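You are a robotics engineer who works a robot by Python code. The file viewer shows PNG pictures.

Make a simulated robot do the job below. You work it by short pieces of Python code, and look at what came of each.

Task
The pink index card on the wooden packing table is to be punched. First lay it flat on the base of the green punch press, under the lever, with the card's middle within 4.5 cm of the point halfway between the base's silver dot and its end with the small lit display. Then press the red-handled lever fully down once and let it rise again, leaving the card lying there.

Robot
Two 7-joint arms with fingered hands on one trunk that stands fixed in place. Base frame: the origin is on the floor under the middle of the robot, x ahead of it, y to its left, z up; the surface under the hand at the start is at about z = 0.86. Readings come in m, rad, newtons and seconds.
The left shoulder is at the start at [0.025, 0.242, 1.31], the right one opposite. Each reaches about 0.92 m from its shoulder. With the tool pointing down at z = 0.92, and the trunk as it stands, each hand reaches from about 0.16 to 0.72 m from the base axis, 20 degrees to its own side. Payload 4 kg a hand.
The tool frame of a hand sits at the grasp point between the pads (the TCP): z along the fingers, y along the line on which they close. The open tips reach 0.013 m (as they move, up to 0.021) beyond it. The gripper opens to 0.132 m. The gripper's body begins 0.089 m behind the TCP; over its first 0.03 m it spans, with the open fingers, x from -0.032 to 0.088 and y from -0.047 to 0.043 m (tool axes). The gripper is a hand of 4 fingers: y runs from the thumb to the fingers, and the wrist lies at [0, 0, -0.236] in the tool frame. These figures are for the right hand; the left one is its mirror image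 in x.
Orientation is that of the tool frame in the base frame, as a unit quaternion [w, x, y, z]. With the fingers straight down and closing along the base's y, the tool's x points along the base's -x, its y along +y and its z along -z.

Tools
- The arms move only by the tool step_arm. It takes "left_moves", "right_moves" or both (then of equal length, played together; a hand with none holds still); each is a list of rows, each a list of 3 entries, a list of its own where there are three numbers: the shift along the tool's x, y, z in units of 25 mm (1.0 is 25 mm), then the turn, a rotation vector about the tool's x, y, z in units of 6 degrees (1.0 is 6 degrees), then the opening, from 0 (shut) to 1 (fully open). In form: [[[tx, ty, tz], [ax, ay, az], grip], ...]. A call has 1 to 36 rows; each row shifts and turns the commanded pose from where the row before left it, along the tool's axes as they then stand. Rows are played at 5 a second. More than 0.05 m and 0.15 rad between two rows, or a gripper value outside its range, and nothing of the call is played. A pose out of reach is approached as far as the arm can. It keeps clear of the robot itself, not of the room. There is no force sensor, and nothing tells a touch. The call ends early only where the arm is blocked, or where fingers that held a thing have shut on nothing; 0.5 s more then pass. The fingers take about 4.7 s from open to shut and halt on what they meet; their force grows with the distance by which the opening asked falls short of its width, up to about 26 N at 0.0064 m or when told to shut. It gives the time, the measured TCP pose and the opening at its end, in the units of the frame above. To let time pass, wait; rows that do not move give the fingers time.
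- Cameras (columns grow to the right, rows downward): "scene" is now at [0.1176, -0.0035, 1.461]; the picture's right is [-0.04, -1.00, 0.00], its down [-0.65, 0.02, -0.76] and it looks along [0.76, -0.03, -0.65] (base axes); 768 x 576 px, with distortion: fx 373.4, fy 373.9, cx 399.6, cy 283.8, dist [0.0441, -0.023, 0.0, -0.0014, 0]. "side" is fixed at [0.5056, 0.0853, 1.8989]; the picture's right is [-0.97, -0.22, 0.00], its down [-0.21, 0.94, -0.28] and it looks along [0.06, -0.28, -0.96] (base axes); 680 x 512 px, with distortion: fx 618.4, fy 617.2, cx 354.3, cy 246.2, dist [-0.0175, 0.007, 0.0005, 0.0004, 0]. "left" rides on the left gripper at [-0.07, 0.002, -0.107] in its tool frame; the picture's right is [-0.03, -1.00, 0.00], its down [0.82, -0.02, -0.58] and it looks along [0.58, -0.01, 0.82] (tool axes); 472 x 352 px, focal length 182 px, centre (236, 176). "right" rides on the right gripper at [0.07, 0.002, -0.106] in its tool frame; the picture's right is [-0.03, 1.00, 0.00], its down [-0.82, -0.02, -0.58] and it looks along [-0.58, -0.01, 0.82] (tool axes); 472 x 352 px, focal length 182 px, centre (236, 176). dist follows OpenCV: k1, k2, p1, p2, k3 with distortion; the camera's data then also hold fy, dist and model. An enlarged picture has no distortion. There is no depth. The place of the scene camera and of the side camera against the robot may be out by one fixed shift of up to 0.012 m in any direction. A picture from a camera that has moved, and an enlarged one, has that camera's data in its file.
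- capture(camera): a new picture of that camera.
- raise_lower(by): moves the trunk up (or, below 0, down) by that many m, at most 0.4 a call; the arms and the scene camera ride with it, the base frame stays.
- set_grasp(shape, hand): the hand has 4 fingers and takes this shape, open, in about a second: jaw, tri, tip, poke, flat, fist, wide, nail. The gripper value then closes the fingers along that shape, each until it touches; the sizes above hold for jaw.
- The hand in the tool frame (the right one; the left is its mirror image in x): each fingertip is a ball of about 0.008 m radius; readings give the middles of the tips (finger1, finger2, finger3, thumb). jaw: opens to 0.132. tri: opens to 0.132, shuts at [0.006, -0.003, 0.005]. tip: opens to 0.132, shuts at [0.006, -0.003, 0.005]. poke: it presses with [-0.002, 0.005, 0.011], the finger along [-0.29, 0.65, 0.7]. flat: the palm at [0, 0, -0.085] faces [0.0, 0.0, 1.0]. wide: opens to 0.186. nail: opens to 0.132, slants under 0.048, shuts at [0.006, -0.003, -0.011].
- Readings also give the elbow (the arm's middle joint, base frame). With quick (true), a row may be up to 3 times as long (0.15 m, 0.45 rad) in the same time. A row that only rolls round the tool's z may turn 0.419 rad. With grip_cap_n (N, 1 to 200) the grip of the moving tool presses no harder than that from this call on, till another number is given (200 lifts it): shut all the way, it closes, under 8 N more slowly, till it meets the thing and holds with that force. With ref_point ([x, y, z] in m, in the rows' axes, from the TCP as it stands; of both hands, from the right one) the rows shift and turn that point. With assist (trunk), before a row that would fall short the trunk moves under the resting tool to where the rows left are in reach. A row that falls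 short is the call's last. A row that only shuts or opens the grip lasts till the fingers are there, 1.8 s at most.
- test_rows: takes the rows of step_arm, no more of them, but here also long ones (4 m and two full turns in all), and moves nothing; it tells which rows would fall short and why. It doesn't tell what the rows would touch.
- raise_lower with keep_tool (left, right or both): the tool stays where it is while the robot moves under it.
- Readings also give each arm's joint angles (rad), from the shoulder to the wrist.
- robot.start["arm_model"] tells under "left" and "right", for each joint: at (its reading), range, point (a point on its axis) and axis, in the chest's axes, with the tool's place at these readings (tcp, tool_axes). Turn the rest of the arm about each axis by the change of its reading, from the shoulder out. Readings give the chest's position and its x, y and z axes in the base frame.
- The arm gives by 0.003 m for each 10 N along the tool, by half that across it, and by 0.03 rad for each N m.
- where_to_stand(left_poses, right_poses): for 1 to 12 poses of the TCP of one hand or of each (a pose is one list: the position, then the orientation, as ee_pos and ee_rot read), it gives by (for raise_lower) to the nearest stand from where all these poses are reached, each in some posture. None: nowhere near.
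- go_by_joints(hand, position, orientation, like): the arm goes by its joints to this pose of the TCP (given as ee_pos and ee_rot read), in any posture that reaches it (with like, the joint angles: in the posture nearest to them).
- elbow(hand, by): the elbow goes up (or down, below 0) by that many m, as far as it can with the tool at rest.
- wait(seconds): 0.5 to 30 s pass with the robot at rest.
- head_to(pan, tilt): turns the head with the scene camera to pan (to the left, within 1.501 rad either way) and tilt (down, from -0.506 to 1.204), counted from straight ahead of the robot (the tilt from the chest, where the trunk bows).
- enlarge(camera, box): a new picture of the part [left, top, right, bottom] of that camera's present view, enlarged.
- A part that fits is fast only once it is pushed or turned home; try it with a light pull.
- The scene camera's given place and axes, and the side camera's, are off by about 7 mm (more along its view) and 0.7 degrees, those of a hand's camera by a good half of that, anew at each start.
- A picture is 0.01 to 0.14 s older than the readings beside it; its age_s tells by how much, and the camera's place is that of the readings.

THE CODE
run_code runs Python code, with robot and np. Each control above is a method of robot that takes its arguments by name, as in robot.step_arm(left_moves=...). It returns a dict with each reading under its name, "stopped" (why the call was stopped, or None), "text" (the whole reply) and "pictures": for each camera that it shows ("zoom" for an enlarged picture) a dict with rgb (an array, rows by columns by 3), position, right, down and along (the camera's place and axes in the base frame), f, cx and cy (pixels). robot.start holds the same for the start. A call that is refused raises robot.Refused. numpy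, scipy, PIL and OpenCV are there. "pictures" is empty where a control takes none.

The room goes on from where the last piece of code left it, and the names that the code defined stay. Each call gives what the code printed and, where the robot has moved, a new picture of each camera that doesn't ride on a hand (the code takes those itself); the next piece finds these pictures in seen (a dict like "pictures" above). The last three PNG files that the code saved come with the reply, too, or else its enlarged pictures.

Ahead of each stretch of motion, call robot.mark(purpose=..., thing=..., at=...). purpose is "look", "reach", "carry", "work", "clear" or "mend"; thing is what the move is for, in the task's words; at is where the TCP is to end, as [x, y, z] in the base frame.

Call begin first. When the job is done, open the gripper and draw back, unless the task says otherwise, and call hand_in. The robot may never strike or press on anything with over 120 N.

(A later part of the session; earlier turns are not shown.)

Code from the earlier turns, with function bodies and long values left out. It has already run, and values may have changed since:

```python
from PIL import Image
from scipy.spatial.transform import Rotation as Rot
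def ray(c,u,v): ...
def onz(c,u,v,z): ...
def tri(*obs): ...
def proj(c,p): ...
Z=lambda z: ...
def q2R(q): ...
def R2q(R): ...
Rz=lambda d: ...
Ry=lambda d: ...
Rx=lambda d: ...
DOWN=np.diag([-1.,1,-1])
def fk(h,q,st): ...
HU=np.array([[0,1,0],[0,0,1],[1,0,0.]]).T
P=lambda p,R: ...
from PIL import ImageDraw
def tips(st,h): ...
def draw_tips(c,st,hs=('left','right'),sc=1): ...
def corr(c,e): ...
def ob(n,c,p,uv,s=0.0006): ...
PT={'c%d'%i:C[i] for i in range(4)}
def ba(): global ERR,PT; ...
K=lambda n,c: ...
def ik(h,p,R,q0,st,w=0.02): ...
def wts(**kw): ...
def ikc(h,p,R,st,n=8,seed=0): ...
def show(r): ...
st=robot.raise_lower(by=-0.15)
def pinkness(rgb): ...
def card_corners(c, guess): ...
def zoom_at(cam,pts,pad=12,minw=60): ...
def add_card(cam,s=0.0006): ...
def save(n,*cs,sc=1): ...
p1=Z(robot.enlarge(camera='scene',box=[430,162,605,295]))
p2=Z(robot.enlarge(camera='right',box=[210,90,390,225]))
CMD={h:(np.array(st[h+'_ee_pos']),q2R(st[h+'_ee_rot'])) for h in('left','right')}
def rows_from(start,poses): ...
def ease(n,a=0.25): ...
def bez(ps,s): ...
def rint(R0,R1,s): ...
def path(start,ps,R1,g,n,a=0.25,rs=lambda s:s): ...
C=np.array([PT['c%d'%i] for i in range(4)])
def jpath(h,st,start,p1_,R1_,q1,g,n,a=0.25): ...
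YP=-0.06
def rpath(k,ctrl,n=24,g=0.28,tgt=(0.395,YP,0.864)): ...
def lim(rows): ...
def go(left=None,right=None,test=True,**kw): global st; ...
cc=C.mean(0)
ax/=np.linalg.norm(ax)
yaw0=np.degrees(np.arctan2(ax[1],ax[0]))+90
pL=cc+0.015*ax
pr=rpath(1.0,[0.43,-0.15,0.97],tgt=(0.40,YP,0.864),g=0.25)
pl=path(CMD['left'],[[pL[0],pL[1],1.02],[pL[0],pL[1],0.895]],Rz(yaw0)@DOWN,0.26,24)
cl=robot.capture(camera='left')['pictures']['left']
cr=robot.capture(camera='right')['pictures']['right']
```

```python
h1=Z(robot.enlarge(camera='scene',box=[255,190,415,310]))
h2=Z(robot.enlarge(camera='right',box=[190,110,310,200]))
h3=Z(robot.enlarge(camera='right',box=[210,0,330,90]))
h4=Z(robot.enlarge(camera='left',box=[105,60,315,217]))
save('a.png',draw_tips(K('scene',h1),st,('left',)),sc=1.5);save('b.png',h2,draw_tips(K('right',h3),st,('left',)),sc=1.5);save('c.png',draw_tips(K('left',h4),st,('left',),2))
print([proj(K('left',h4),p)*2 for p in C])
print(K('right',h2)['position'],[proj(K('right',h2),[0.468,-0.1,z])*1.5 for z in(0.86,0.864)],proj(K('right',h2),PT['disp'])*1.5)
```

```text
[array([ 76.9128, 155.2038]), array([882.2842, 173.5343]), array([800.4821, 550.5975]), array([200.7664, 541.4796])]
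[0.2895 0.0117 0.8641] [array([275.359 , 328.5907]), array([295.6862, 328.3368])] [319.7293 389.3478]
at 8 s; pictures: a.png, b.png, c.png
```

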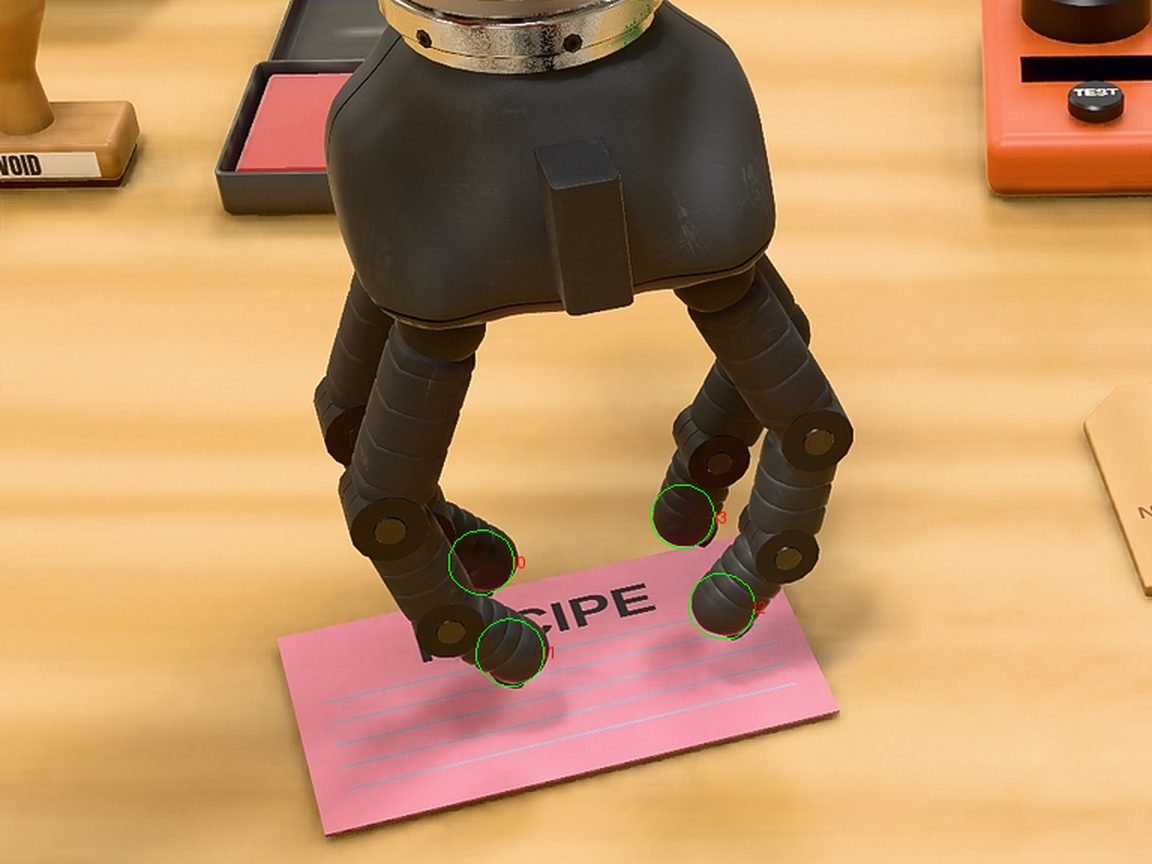

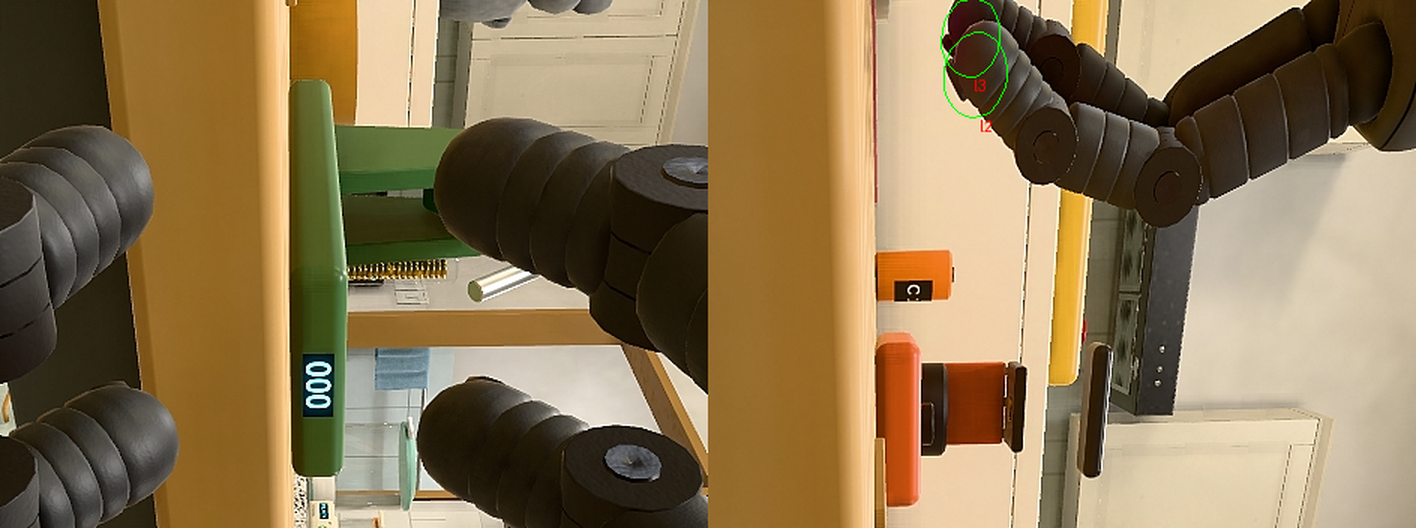

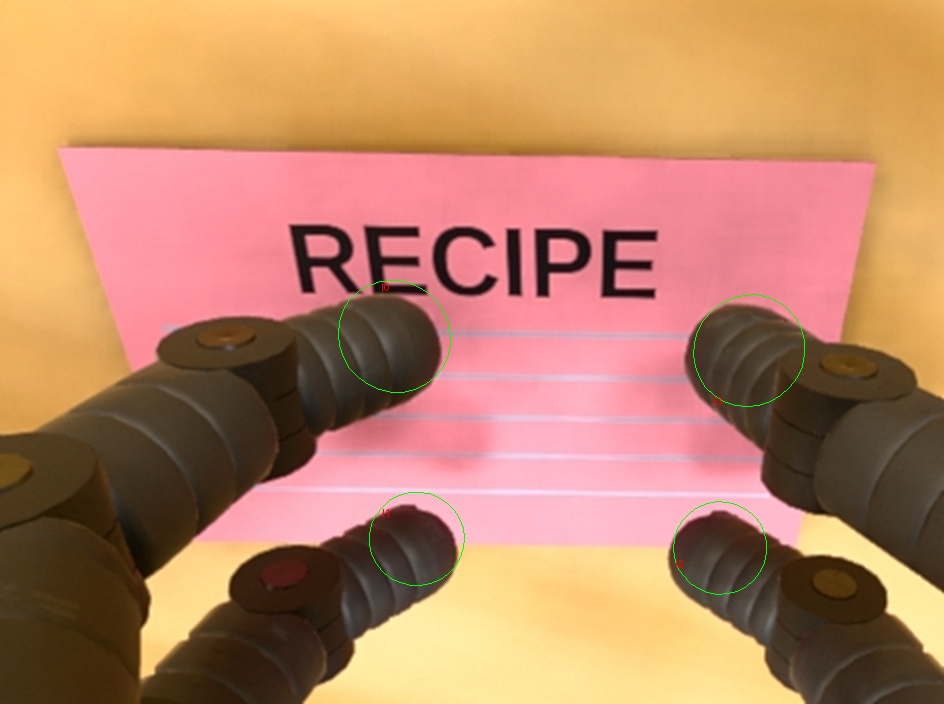

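```python
def on_toolx(c,u,v,h,x):
    o,d=ray(c,u,v);R=q2R(st[h+'_ee_rot']);o=R.T@(o-np.array(st[h+'_ee_pos']));d=R.T@d;return o+d*(x-o[0])/d[0]
for uv in[(389,531),(451,634),(818,443),(788,559)]: print(on_toolx(K('scene',h1),uv[0]/1.5,uv[1]/1.5,'left',0.027))
ob('left',h4,'c0',(58.5/2-.25,148/2-.25),0.0005);ob('left',h4,'c1',(876/2-.25,162/2-.25),0.0005);ob('left',h4,'c2',(797/2-.25,547/2-.25),0.0007)
ob('right',h2,'disp',(318.5/1.5-.17,385/1.5-.17),0.0007)
ba();C=np.array([PT['c%d'%i] for i in range(4)]);print(C.mean(0),[np.linalg.norm(C[i]-C[(i+1)%4]) for i in range(4)])
cc=C.mean(0);pL=cc+0.015*ax
robot.mark(purpose='reach',thing='pink index card',at=[float(pL[0]),float(pL[1]),0.875])
go(left=path(CMD['left'],[[pL[0],pL[1],0.875]],CMD['left'][1],0.26,5,0.4))
h3=Z(robot.enlarge(camera='right',box=[215,0,295,60]));h1=Z(robot.enlarge(camera='scene',box=[275,225,395,315]))
save('a.png',h1,Image.fromarray(h3['rgb']).resize((708,528),Image.LANCZOS))
```

```text
[ 0.027   0.0492 -0.0436]
[ 0.027   0.0399 -0.0106]
[ 0.027  -0.0505 -0.0431]
[ 0.027  -0.0413 -0.0109]
cost 34.84880379623074 116
scene [ 0.0036 -0.0034 -0.0026 -0.0134 -0.0021 -0.0039]
side [ 0.005  -0.0068 -0.01   -0.0066  0.0042  0.0043]
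left [ 0.0051  0.0013  0.0024 -0.0006  0.0021  0.0018]
right [-0.0029  0.001  -0.0052  0.0026 -0.0032 -0.0042]
c0 [0.6706 0.1711 0.864 ] [0.0007 0.0006 0.0007]
c1 [0.7109 0.0506 0.8639] [0.0006 0.0005 0.0007]
c2 [0.6391 0.0265 0.8639] [0.0006 0.0005 0.0007]
c3 [0.5986 0.1468 0.864 ] [0.0008 0.0006 0.0008]
dot [ 0.722  -0.2293  0.8831] [0.0008 0.0006 0.0011]
disp [ 0.6312 -0.229   0.8728] [0.0007 0.0006 0.0007]
tc [ 0.47   -0.4275  0.8609] [0.0012 0.0014 0.0012]
[0.6548 0.0987 0.864 ] [np.float64(0.1270445625252629), np.float64(0.07582999049614633), np.float64(0.12686705898014347), np.float64(0.07591670815009019)]
t 9.7 stopped None chest [0.0226, -0.0001, 1.1594]
left pos [0.6592, 0.0836, 0.877] err [-0.0003 -0.0009  0.002 ] rot err [-0.02  0.11 -0.42] open 0.0337
  tips [[-0.0177, 0.0263, 0.0049], [0.0183, 0.0264, 0.0062], [0.0183, -0.0259, 0.0046], [-0.018, -0.0254, 0.0052]] q [1.662, 0.175, -1.751, 0.902, -1.454, 1.436, -0.536] elbow [0.3942, 0.2736, 1.1556]
at 10 s; pictures: scene, side, a.png
```

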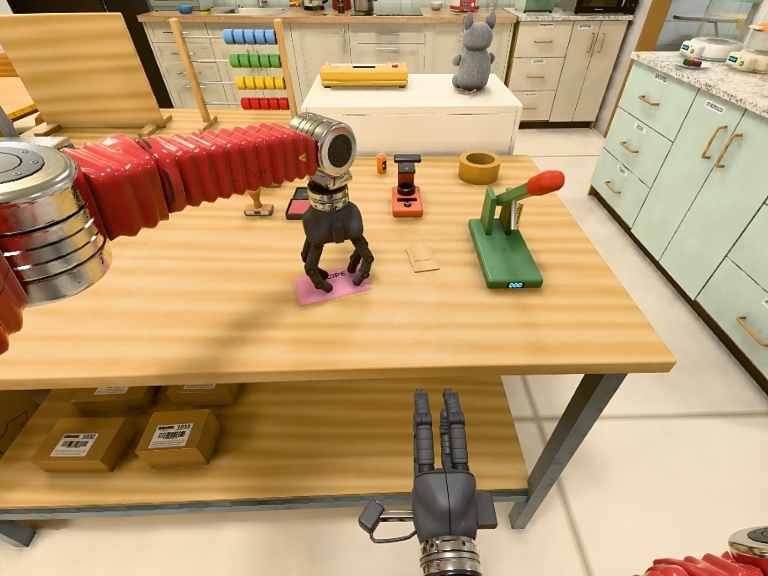

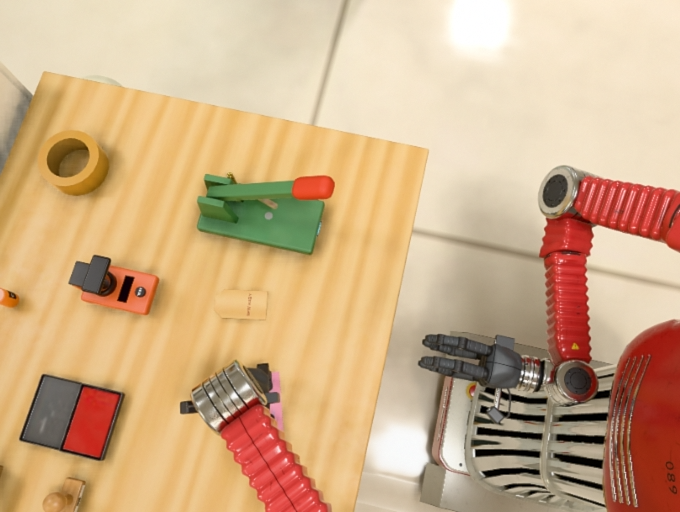

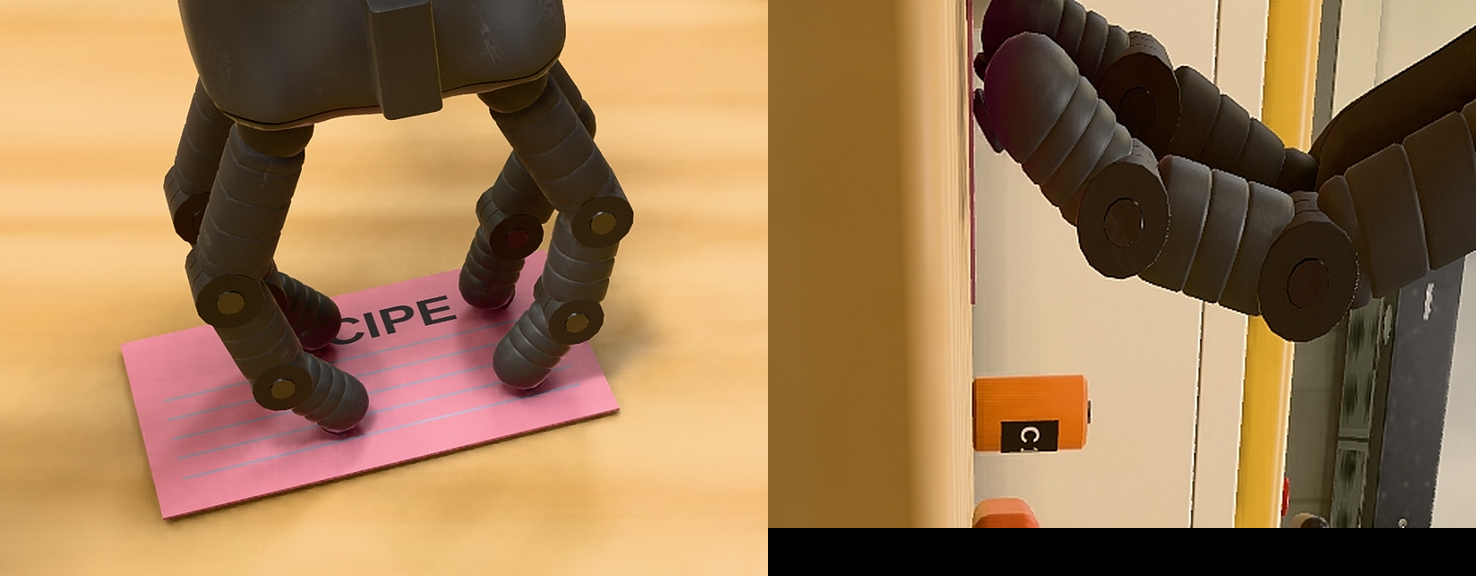

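```python
c_end=np.array([0.492,YP]);c0=cc[:2].copy()
def slide_pose(s,z=0.875):
    yaw=yaw0+(90-yaw0)*min(1,s/0.8);c=c0+(c_end-c0)*s;R=Rz(yaw)@DOWN
    p=np.array([c[0],c[1],z])-0.015*R[:,1];return (p,R,0.26)
robot.mark(purpose='work',thing='pink index card',at=slide_pose(1)[0].tolist())
go(left=[slide_pose(0.7*s) for s in ease(15,0.2)])
h4=Z(robot.enlarge(camera='left',box=[85,50,335,237]));save('a.png',h4,sc=2)
```

```text
t 13.1 stopped None chest [0.023, -0.0001, 1.1593]
left pos [0.5574, -0.0131, 0.8756] err [0.0017 0.0016 0.0006] rot err [-0.01 -0.16 -0.14] open 0.0336
  tips [[-0.0173, 0.025, 0.0049], [0.0186, 0.0248, 0.0043], [0.0183, -0.0246, 0.0054], [-0.018, -0.0254, 0.0052]] q [1.703, 0.154, -1.784, 1.316, -1.471, 1.384, 0.993] elbow [0.3984, 0.2646, 1.1718]
at 13 s; pictures: scene, side, a.png
```

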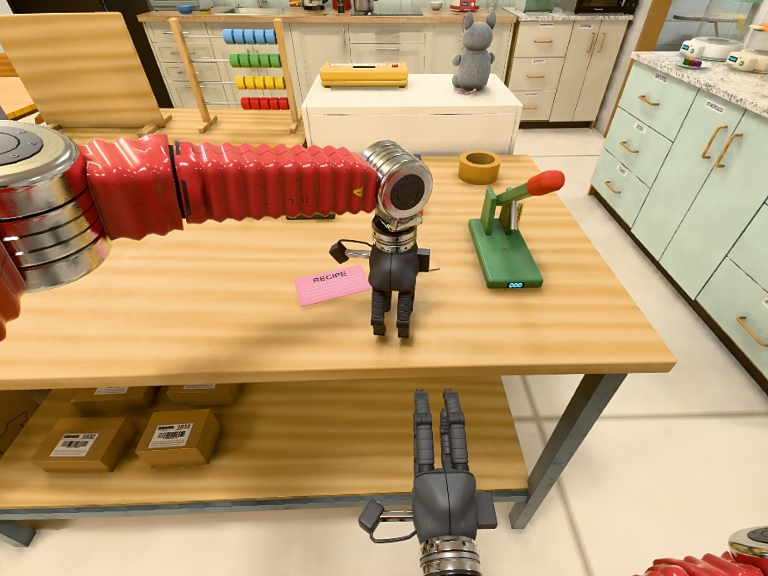

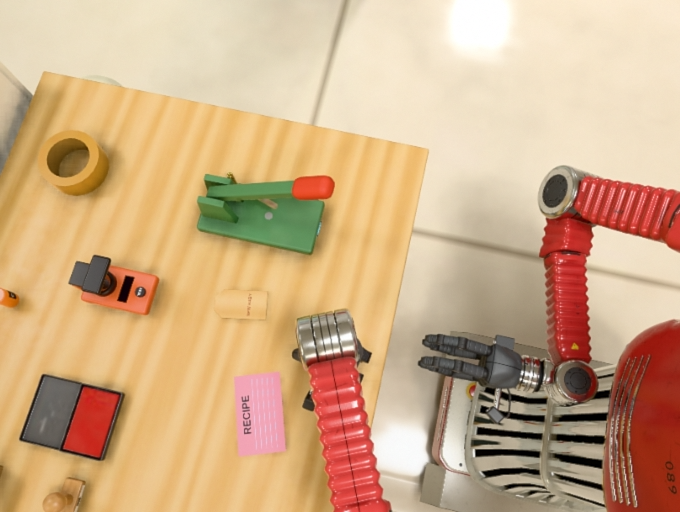

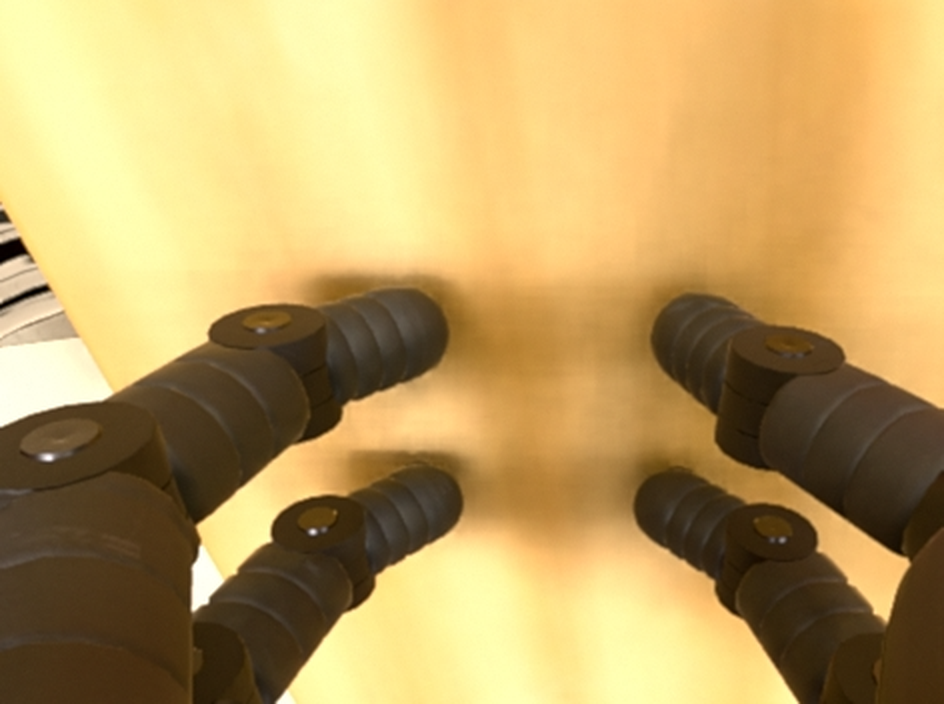

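```python
def card_now(cam,guess,z,pad=14):
    c=zoom_at(cam,guess,pad=pad);k=K(cam,c);uv=card_corners(c,[proj(k,p) for p in guess]);return np.array([onz(k,*p,z) for p in uv]),c
Cn,c=card_now('side',C,0.864);print(Cn-C)
T=tips(st,'left');print(T)
h3=zoom_at('right',T,pad=16);h5=zoom_at('right',T[1:2],pad=10,minw=40)
save('a.png',draw_tips(K('right',h3),st,('left',),3));save('b.png',h5,sc=2)
print(h3['f'],h5['f'],(T-K('right',h3)['position'])@K('right',h3)['along'])
```

```text
[[-0.0017 -0.0003 -0.    ]
 [-0.0006  0.0002  0.0001]
 [-0.0005 -0.0004  0.0001]
 [-0.0016 -0.0007  0.    ]]
[[ 0.5355  0.0079  0.8706]
 [ 0.53   -0.0276  0.8712]
 [ 0.5788 -0.0351  0.8703]
 [ 0.5853  0.0007  0.8705]]
942.9 2137.3 [0.2029 0.2189 0.2631 0.2478]
at 13 s; pictures: a.png, b.png
```

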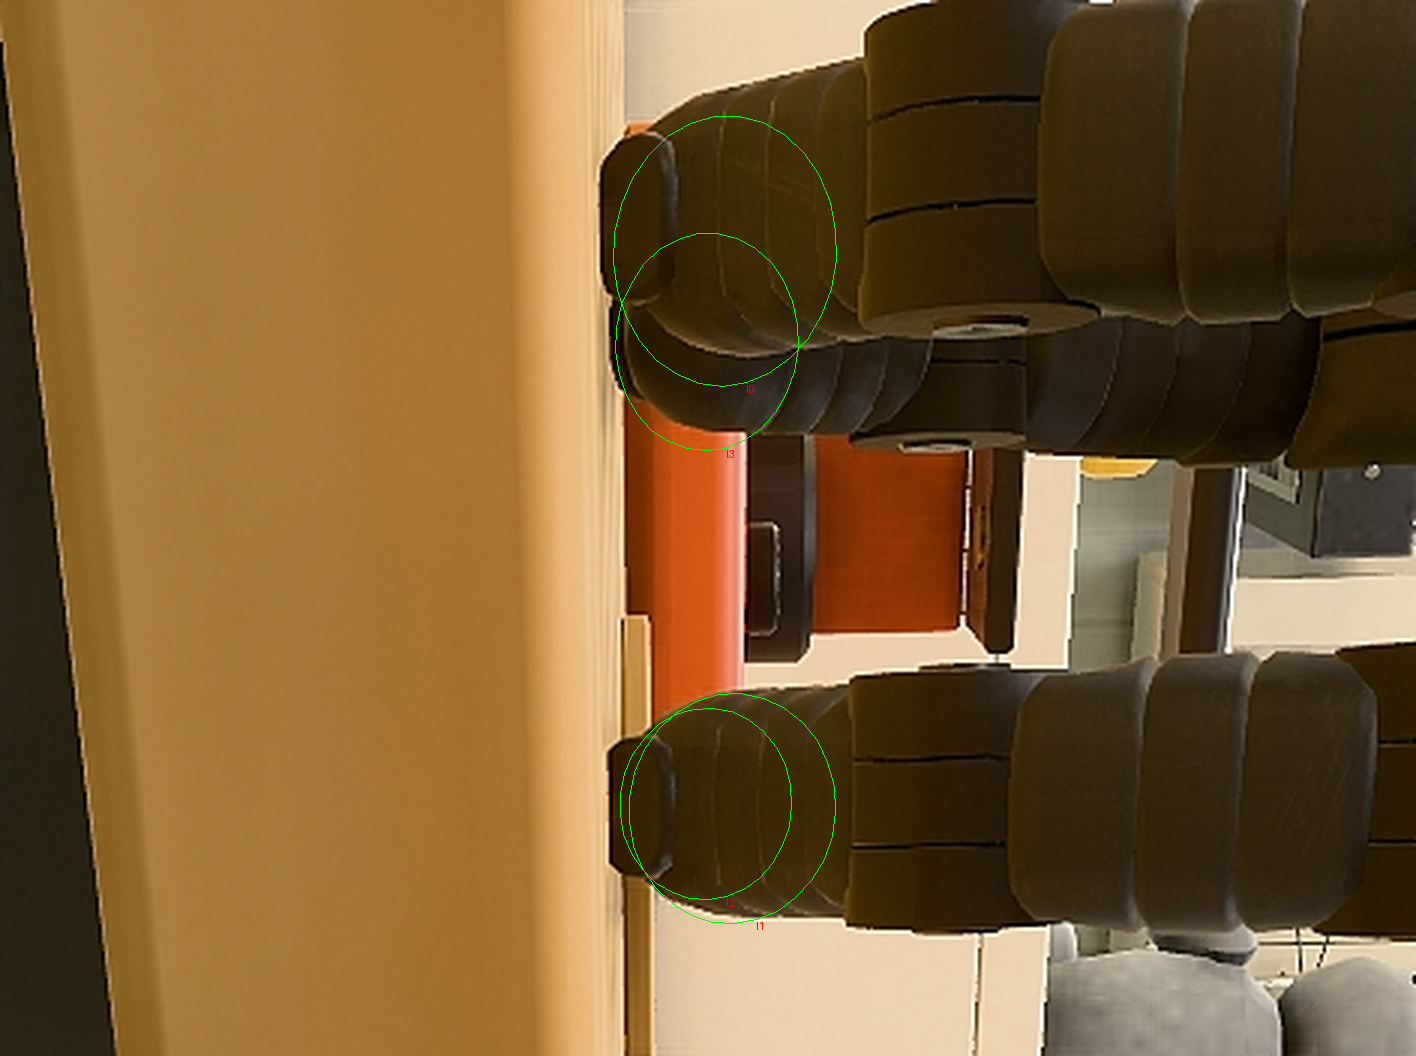

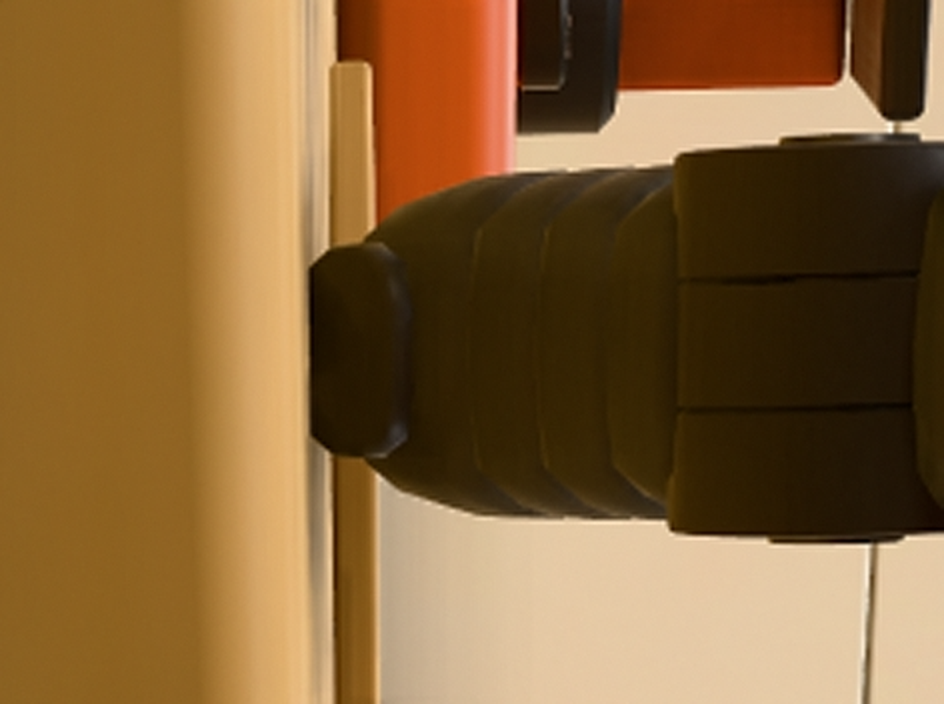

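```python
C=Cn.copy();cc=C.mean(0);ax=(C[1]+C[2]-C[0]-C[3]);ax/=np.linalg.norm(ax);yaw0=np.degrees(np.arctan2(ax[1],ax[0]))+90
pL=cc+0.012*ax;print(cc,yaw0,pL)
robot.mark(purpose='mend',thing='pink index card',at=[float(pL[0]),float(pL[1]),0.885])
p0=CMD['left'][0]
pl=path(CMD['left'],[p0+[0,0,0.04],[pL[0],pL[1],0.915],[pL[0],pL[1],0.90]],Rz(yaw0)@DOWN,0.45,13,0.25)
pl[0]=pl[0][:2]+(0.26,);pl[1]=pl[1][:2]+(0.26,)
go(left=pl)
st=robot.set_grasp(shape='flat',hand='left');show(st)
T=tips(st,'left');print(T)
h3=Z(robot.enlarge(camera='right',box=[215,0,295,60]));h1=Z(robot.enlarge(camera='scene',box=[275,225,395,315]))
save('a.png',h1,Image.fromarray(h3['rgb']).resize((708,528),Image.LANCZOS))
```

```text
[0.6537 0.0984 0.864 ] 19.05083853014061 [0.6576 0.0871 0.864 ]
t 16.1 stopped None chest [0.023, -0.0001, 1.1593]
left pos [0.658, 0.0859, 0.8998] err [ 0.0004 -0.0012 -0.0002] rot err [-0.02  0.11 -0.05] open 0.0586
  tips [[-0.0181, 0.0369, 0.0049], [0.0176, 0.0376, 0.0052], [0.0177, -0.0367, 0.0059], [-0.0172, -0.0387, 0.0054]] q [1.682, 0.194, -1.716, 0.929, -1.461, 1.477, -0.511] elbow [0.3939, 0.2811, 1.1646]
stopped None
clock 17.0
left_ee_pos [0.658, 0.086, 0.9003]
left_ee_rot [-0.002, -0.165, 0.986, 0.0]
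left_opening 0.0
left_shape flat
left_fingertips [[-0.0174, 0.031, 0.0153], [0.0179, 0.0109, 0.0147], [0.0185, -0.0109, 0.0141], [-0.0185, 0.0227, 0.0034]]
left_joint angles [1.684, 0.195, -1.716, 0.93, -1.461, 1.477, -0.508]
left_elbow [0.3928, 0.2811, 1.1635]
right_ee_pos [0.4006, -0.06, 0.8629]
right_ee_rot [0.5, 0.501, 0.5, 0.498]
right_opening 0.0336
right_shape jaw
right_fingertips [[0.0182, 0.0237, 0.005], [-0.0179, 0.024, 0.005], [-0.0178, -0.024, 0.0045], [0.018, -0.0242, 0.005]]
right_joint angles [0.6, 0.504, -1.696, 2.194, -1.121, -1.723, 1.515]
right_elbow [0.1999, -0.384, 0.8769]
trunk travel left (down, up) [-0.386, 0.369]
chest position [0.0231, -0.0001, 1.1593]
chest axes [[0.9965, 0.0, -0.0842], [0.0, 1.0, 0.0], [0.0842, 0.0, 0.9965]]
head pan, tilt [-0.035, 0.71]
[[0.6643 0.121  0.885 ]
 [0.6375 0.0905 0.8857]
 [0.644  0.0697 0.8863]
 [0.6681 0.1135 0.8968]]
at 17 s; pictures: scene, side, a.png
```

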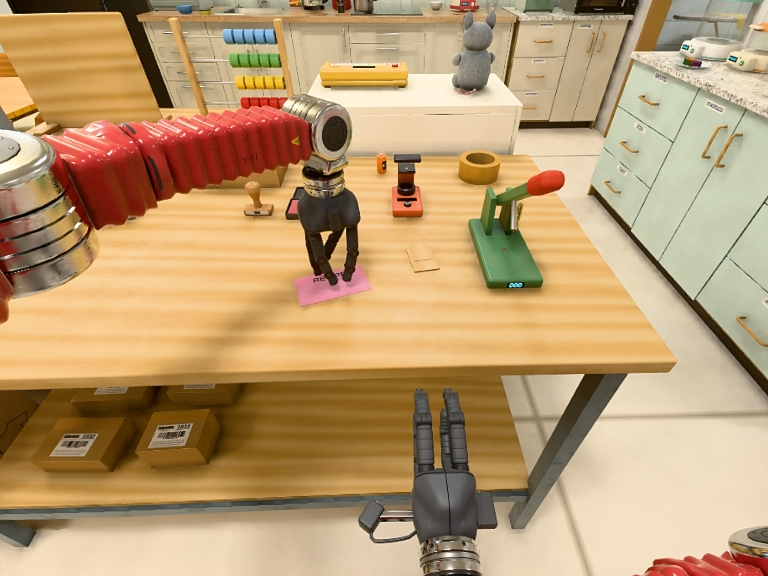

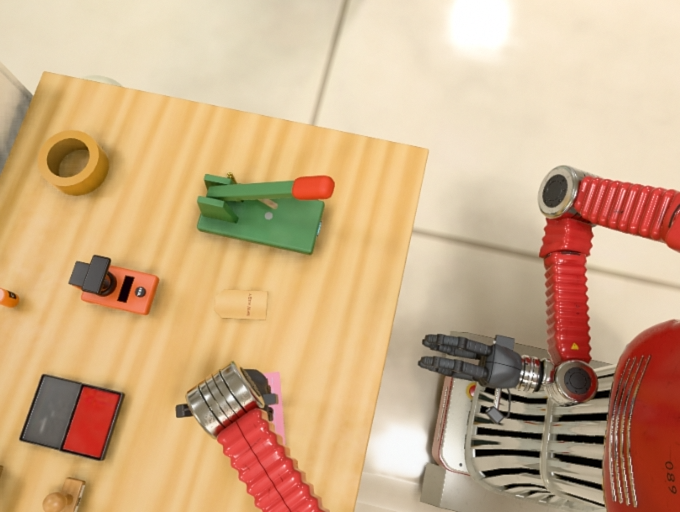

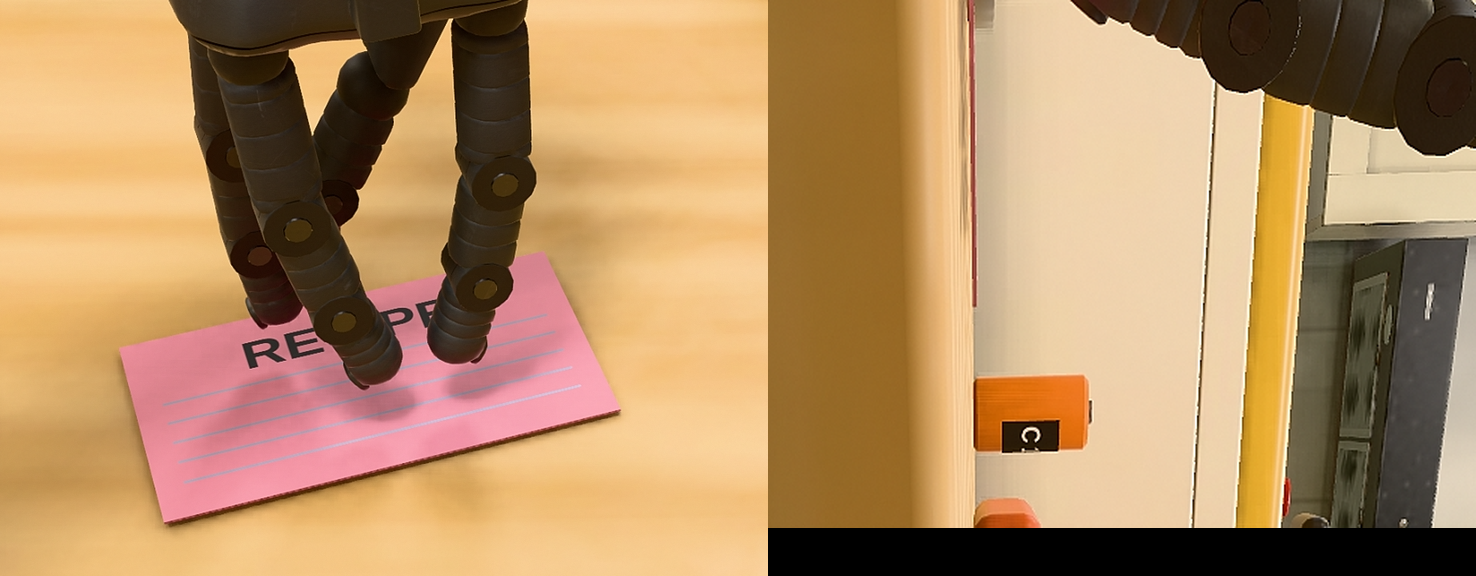

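```python
h5=zoom_at('scene',T[:3],pad=8,minw=40);h6=zoom_at('left',T[:3],pad=22)
save('a.png',draw_tips(K('scene',h5),st,('left',)),sc=1.5);save('b.png',draw_tips(K('left',h6),st,('left',),2))
```

```text
at 17 s; pictures: a.png, b.png
```

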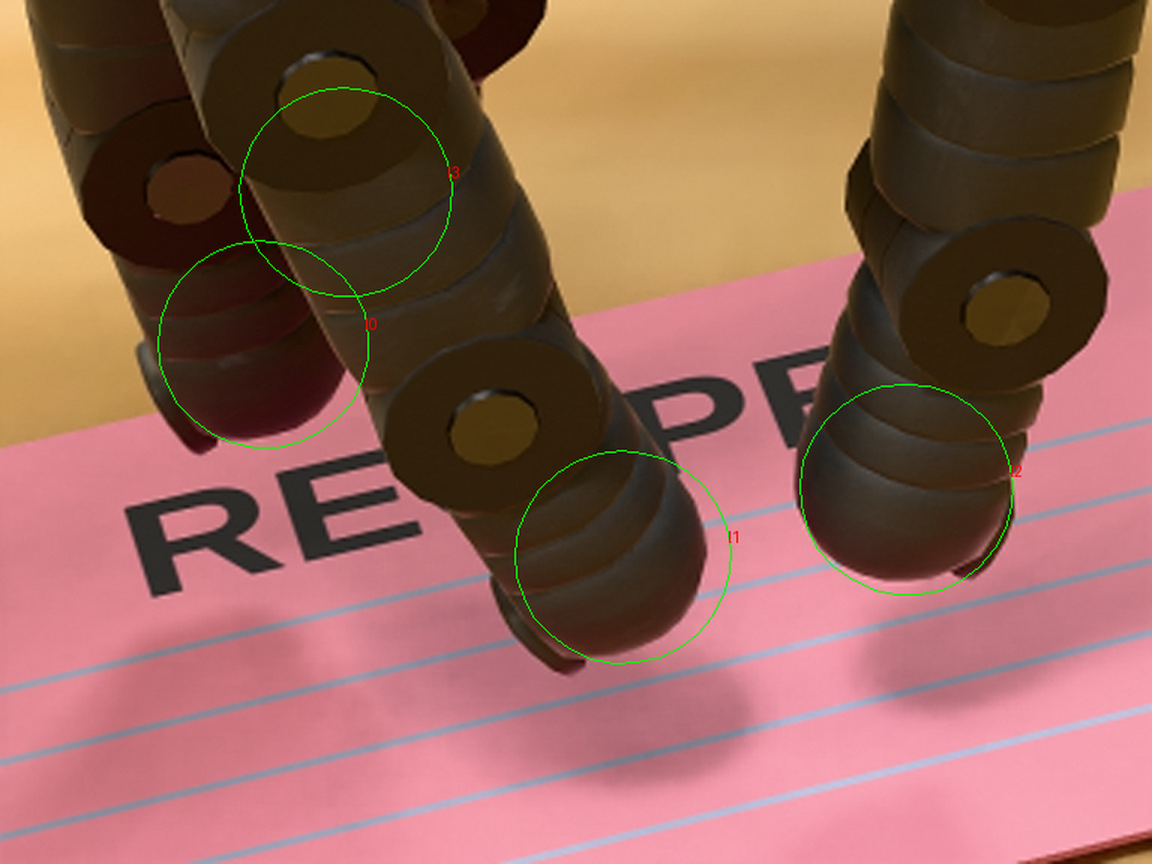

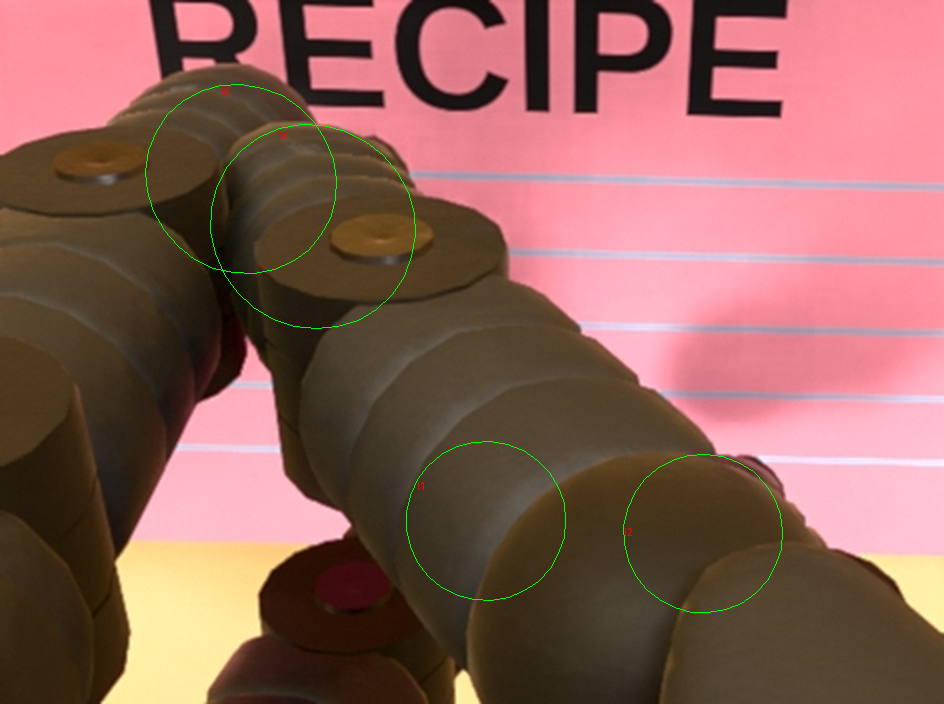

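```python
OFF=np.array([-0.003,-0.019,0]);c0=cc[:2].copy();c_end=np.array([0.494,YP])
def slide_pose(s,z=0.8842):
    yaw=yaw0+(90-yaw0)*min(1,s/0.92);c=c0+(c_end-c0)*s;R=Rz(yaw)@DOWN
    return (np.array([c[0],c[1],z])+R@OFF,R,1.0)
p,R,_=slide_pose(0)
robot.mark(purpose='reach',thing='pink index card',at=p.tolist())
go(left=path(CMD['left'],[p+[0,0,0.009],p],R,1.0,5,0.4))
h3=Z(robot.enlarge(camera='right',box=[220,0,280,45]));h1=Z(robot.enlarge(camera='scene',box=[275,225,395,315]))
save('a.png',h1,Image.fromarray(h3['rgb']).resize((708,528),Image.LANCZOS))
```

```text
t 18.5 stopped None chest [0.0226, -0.0, 1.1594]
left pos [0.662, 0.0813, 0.886] err [-0.0007 -0.0002  0.0018] rot err [0.32 0.17 0.18] open 0.0
  tips [[-0.0179, 0.029, 0.0173], [0.0179, 0.0093, 0.0134], [0.018, -0.0097, 0.0142], [-0.0178, 0.0181, 0.0018]] q [1.66, 0.159, -1.723, 0.869, -1.473, 1.463, -0.531] elbow [0.397, 0.267, 1.1546]
at 19 s; pictures: scene, side, a.png
```

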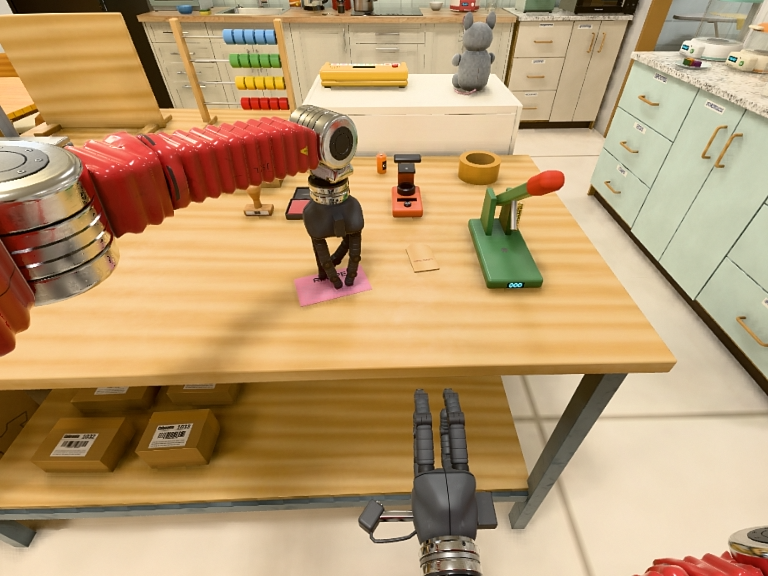

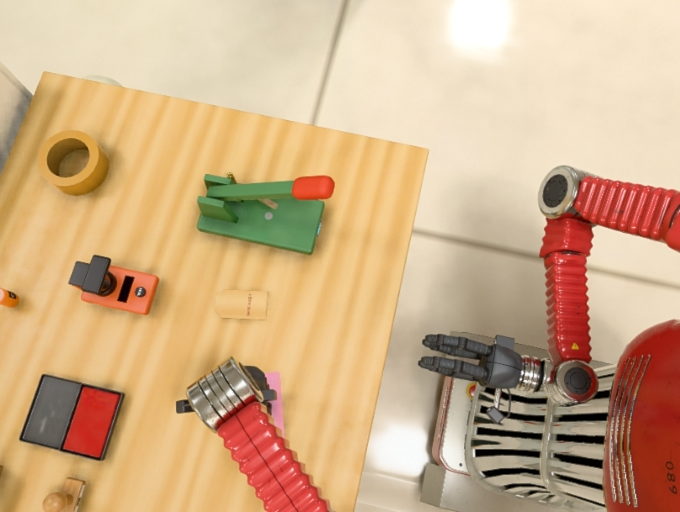

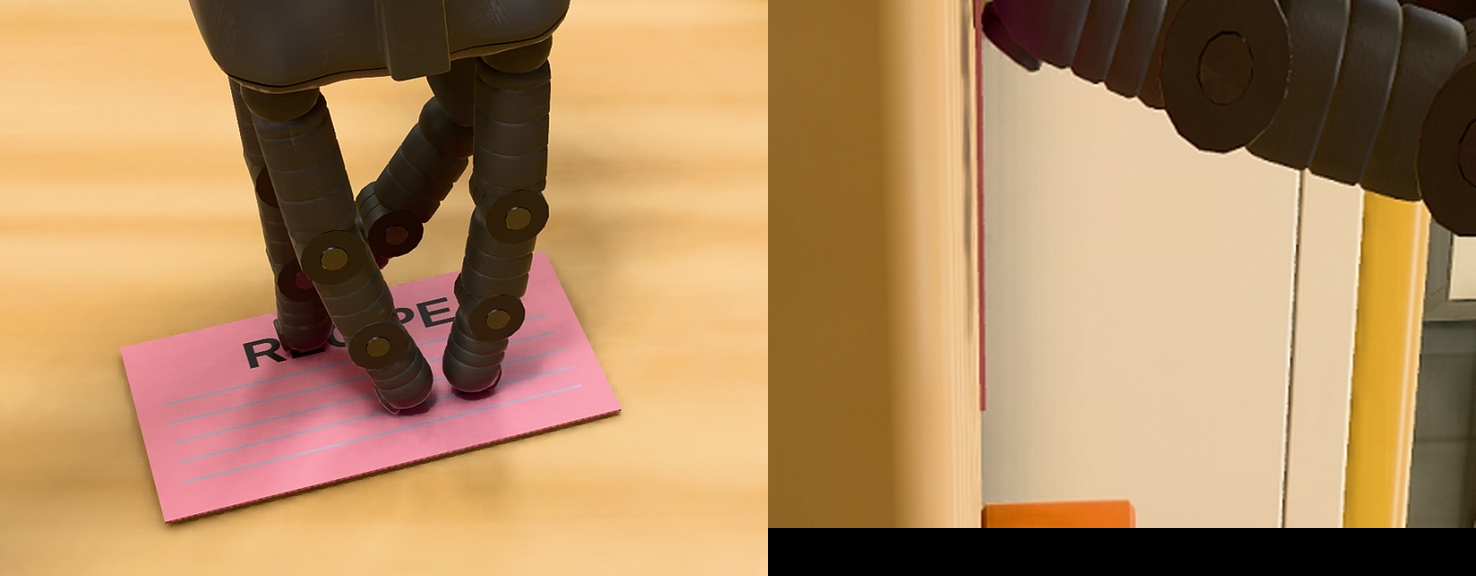

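```python
robot.mark(purpose='work',thing='pink index card',at=slide_pose(1)[0].tolist())
go(left=[slide_pose(0.11*s) for s in ease(5,0.3)])
def card_model(c,yaw,z=0.8637):
    return np.array([np.array([c[0],c[1],z])+Rz(yaw)@[a*0.038,b*0.0635,0] for a,b in((1,1),(1,-1),(-1,-1),(-1,1))])
def overlay(cam,c,pts,sc=1):
    im=Image.fromarray(c['rgb']);im=im.resize((int(im.width*sc),int(im.height*sc)),Image.LANCZOS);d=ImageDraw.Draw(im)
    uv=[tuple(proj(K(cam,c),p)*sc) for p in pts];d.line(uv+uv[:1],fill=(0,0,255));return im
def expect(s): return card_model(c0+(c_end-c0)*s,yaw0+(90-yaw0)*min(1,s/0.92))
h1=zoom_at('scene',expect(.11),pad=20)
save('a.png',overlay('scene',h1,expect(.11)))
```

```text
t 20.0 stopped None chest [0.0227, -0.0002, 1.1593]
left pos [0.647, 0.0654, 0.8863] err [-0.0006 -0.0001  0.0021] rot err [ 0.44 -0.36 -0.24] open 0.0
  tips [[-0.0177, 0.0302, 0.0154], [0.0179, 0.0093, 0.0134], [0.0185, -0.0091, 0.0144], [-0.0176, 0.0228, -0.0027]] q [1.67, 0.173, -1.728, 0.972, -1.48, 1.452, -0.302] elbow [0.3913, 0.2732, 1.1603]
at 20 s; pictures: scene, side, a.png
```

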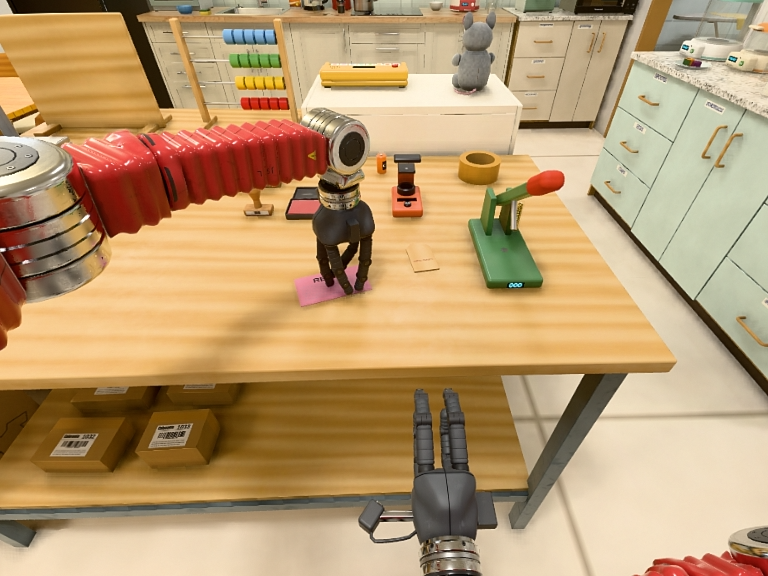

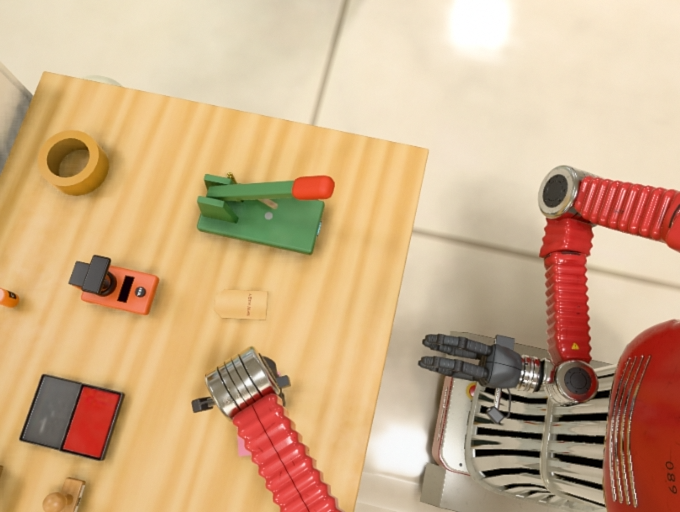

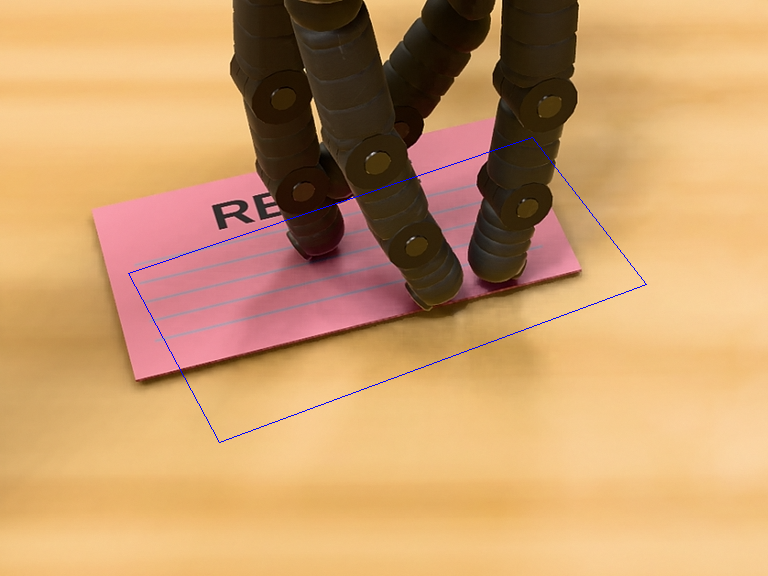

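```python
robot.mark(purpose='mend',thing='pink index card',at=[float(cc[0]),float(cc[1]),0.874])
p0=CMD['left'][0]
go(left=path(CMD['left'],[p0+[0,0,0.018],[cc[0],cc[1],0.902]],Rz(yaw0)@DOWN,1.0,4,0.3))
st=robot.set_grasp(shape='jaw',hand='left');print(st['left_fingertips'],st['left_opening'])
h4=Z(robot.enlarge(camera='left',box=[115,55,345,227]));h1=zoom_at('scene',C,pad=14)
save('a.png',overlay('left',h4,C,2));save('b.png',overlay('scene',h1,C))
```

```text
t 21.3 stopped None chest [0.0232, -0.0001, 1.1593]
left pos [0.6519, 0.0992, 0.9014] err [-0.0018  0.0008 -0.0006] rot err [-0.15  0.21 -0.05] open 0.0
  tips [[-0.0184, 0.0311, 0.0147], [0.0179, 0.0093, 0.0134], [0.0185, -0.0091, 0.0144], [-0.0176, 0.0235, -0.0026]] q [1.689, 0.244, -1.712, 0.997, -1.468, 1.477, -0.492] elbow [0.391, 0.2997, 1.1661]
[[-0.0183, 0.077, 0.0054], [0.0183, 0.0723, 0.0058], [0.0182, -0.0722, 0.0064], [-0.0191, -0.0743, 0.0065]] 0.1313
at 22 s; pictures: scene, side, a.png, b.png
```

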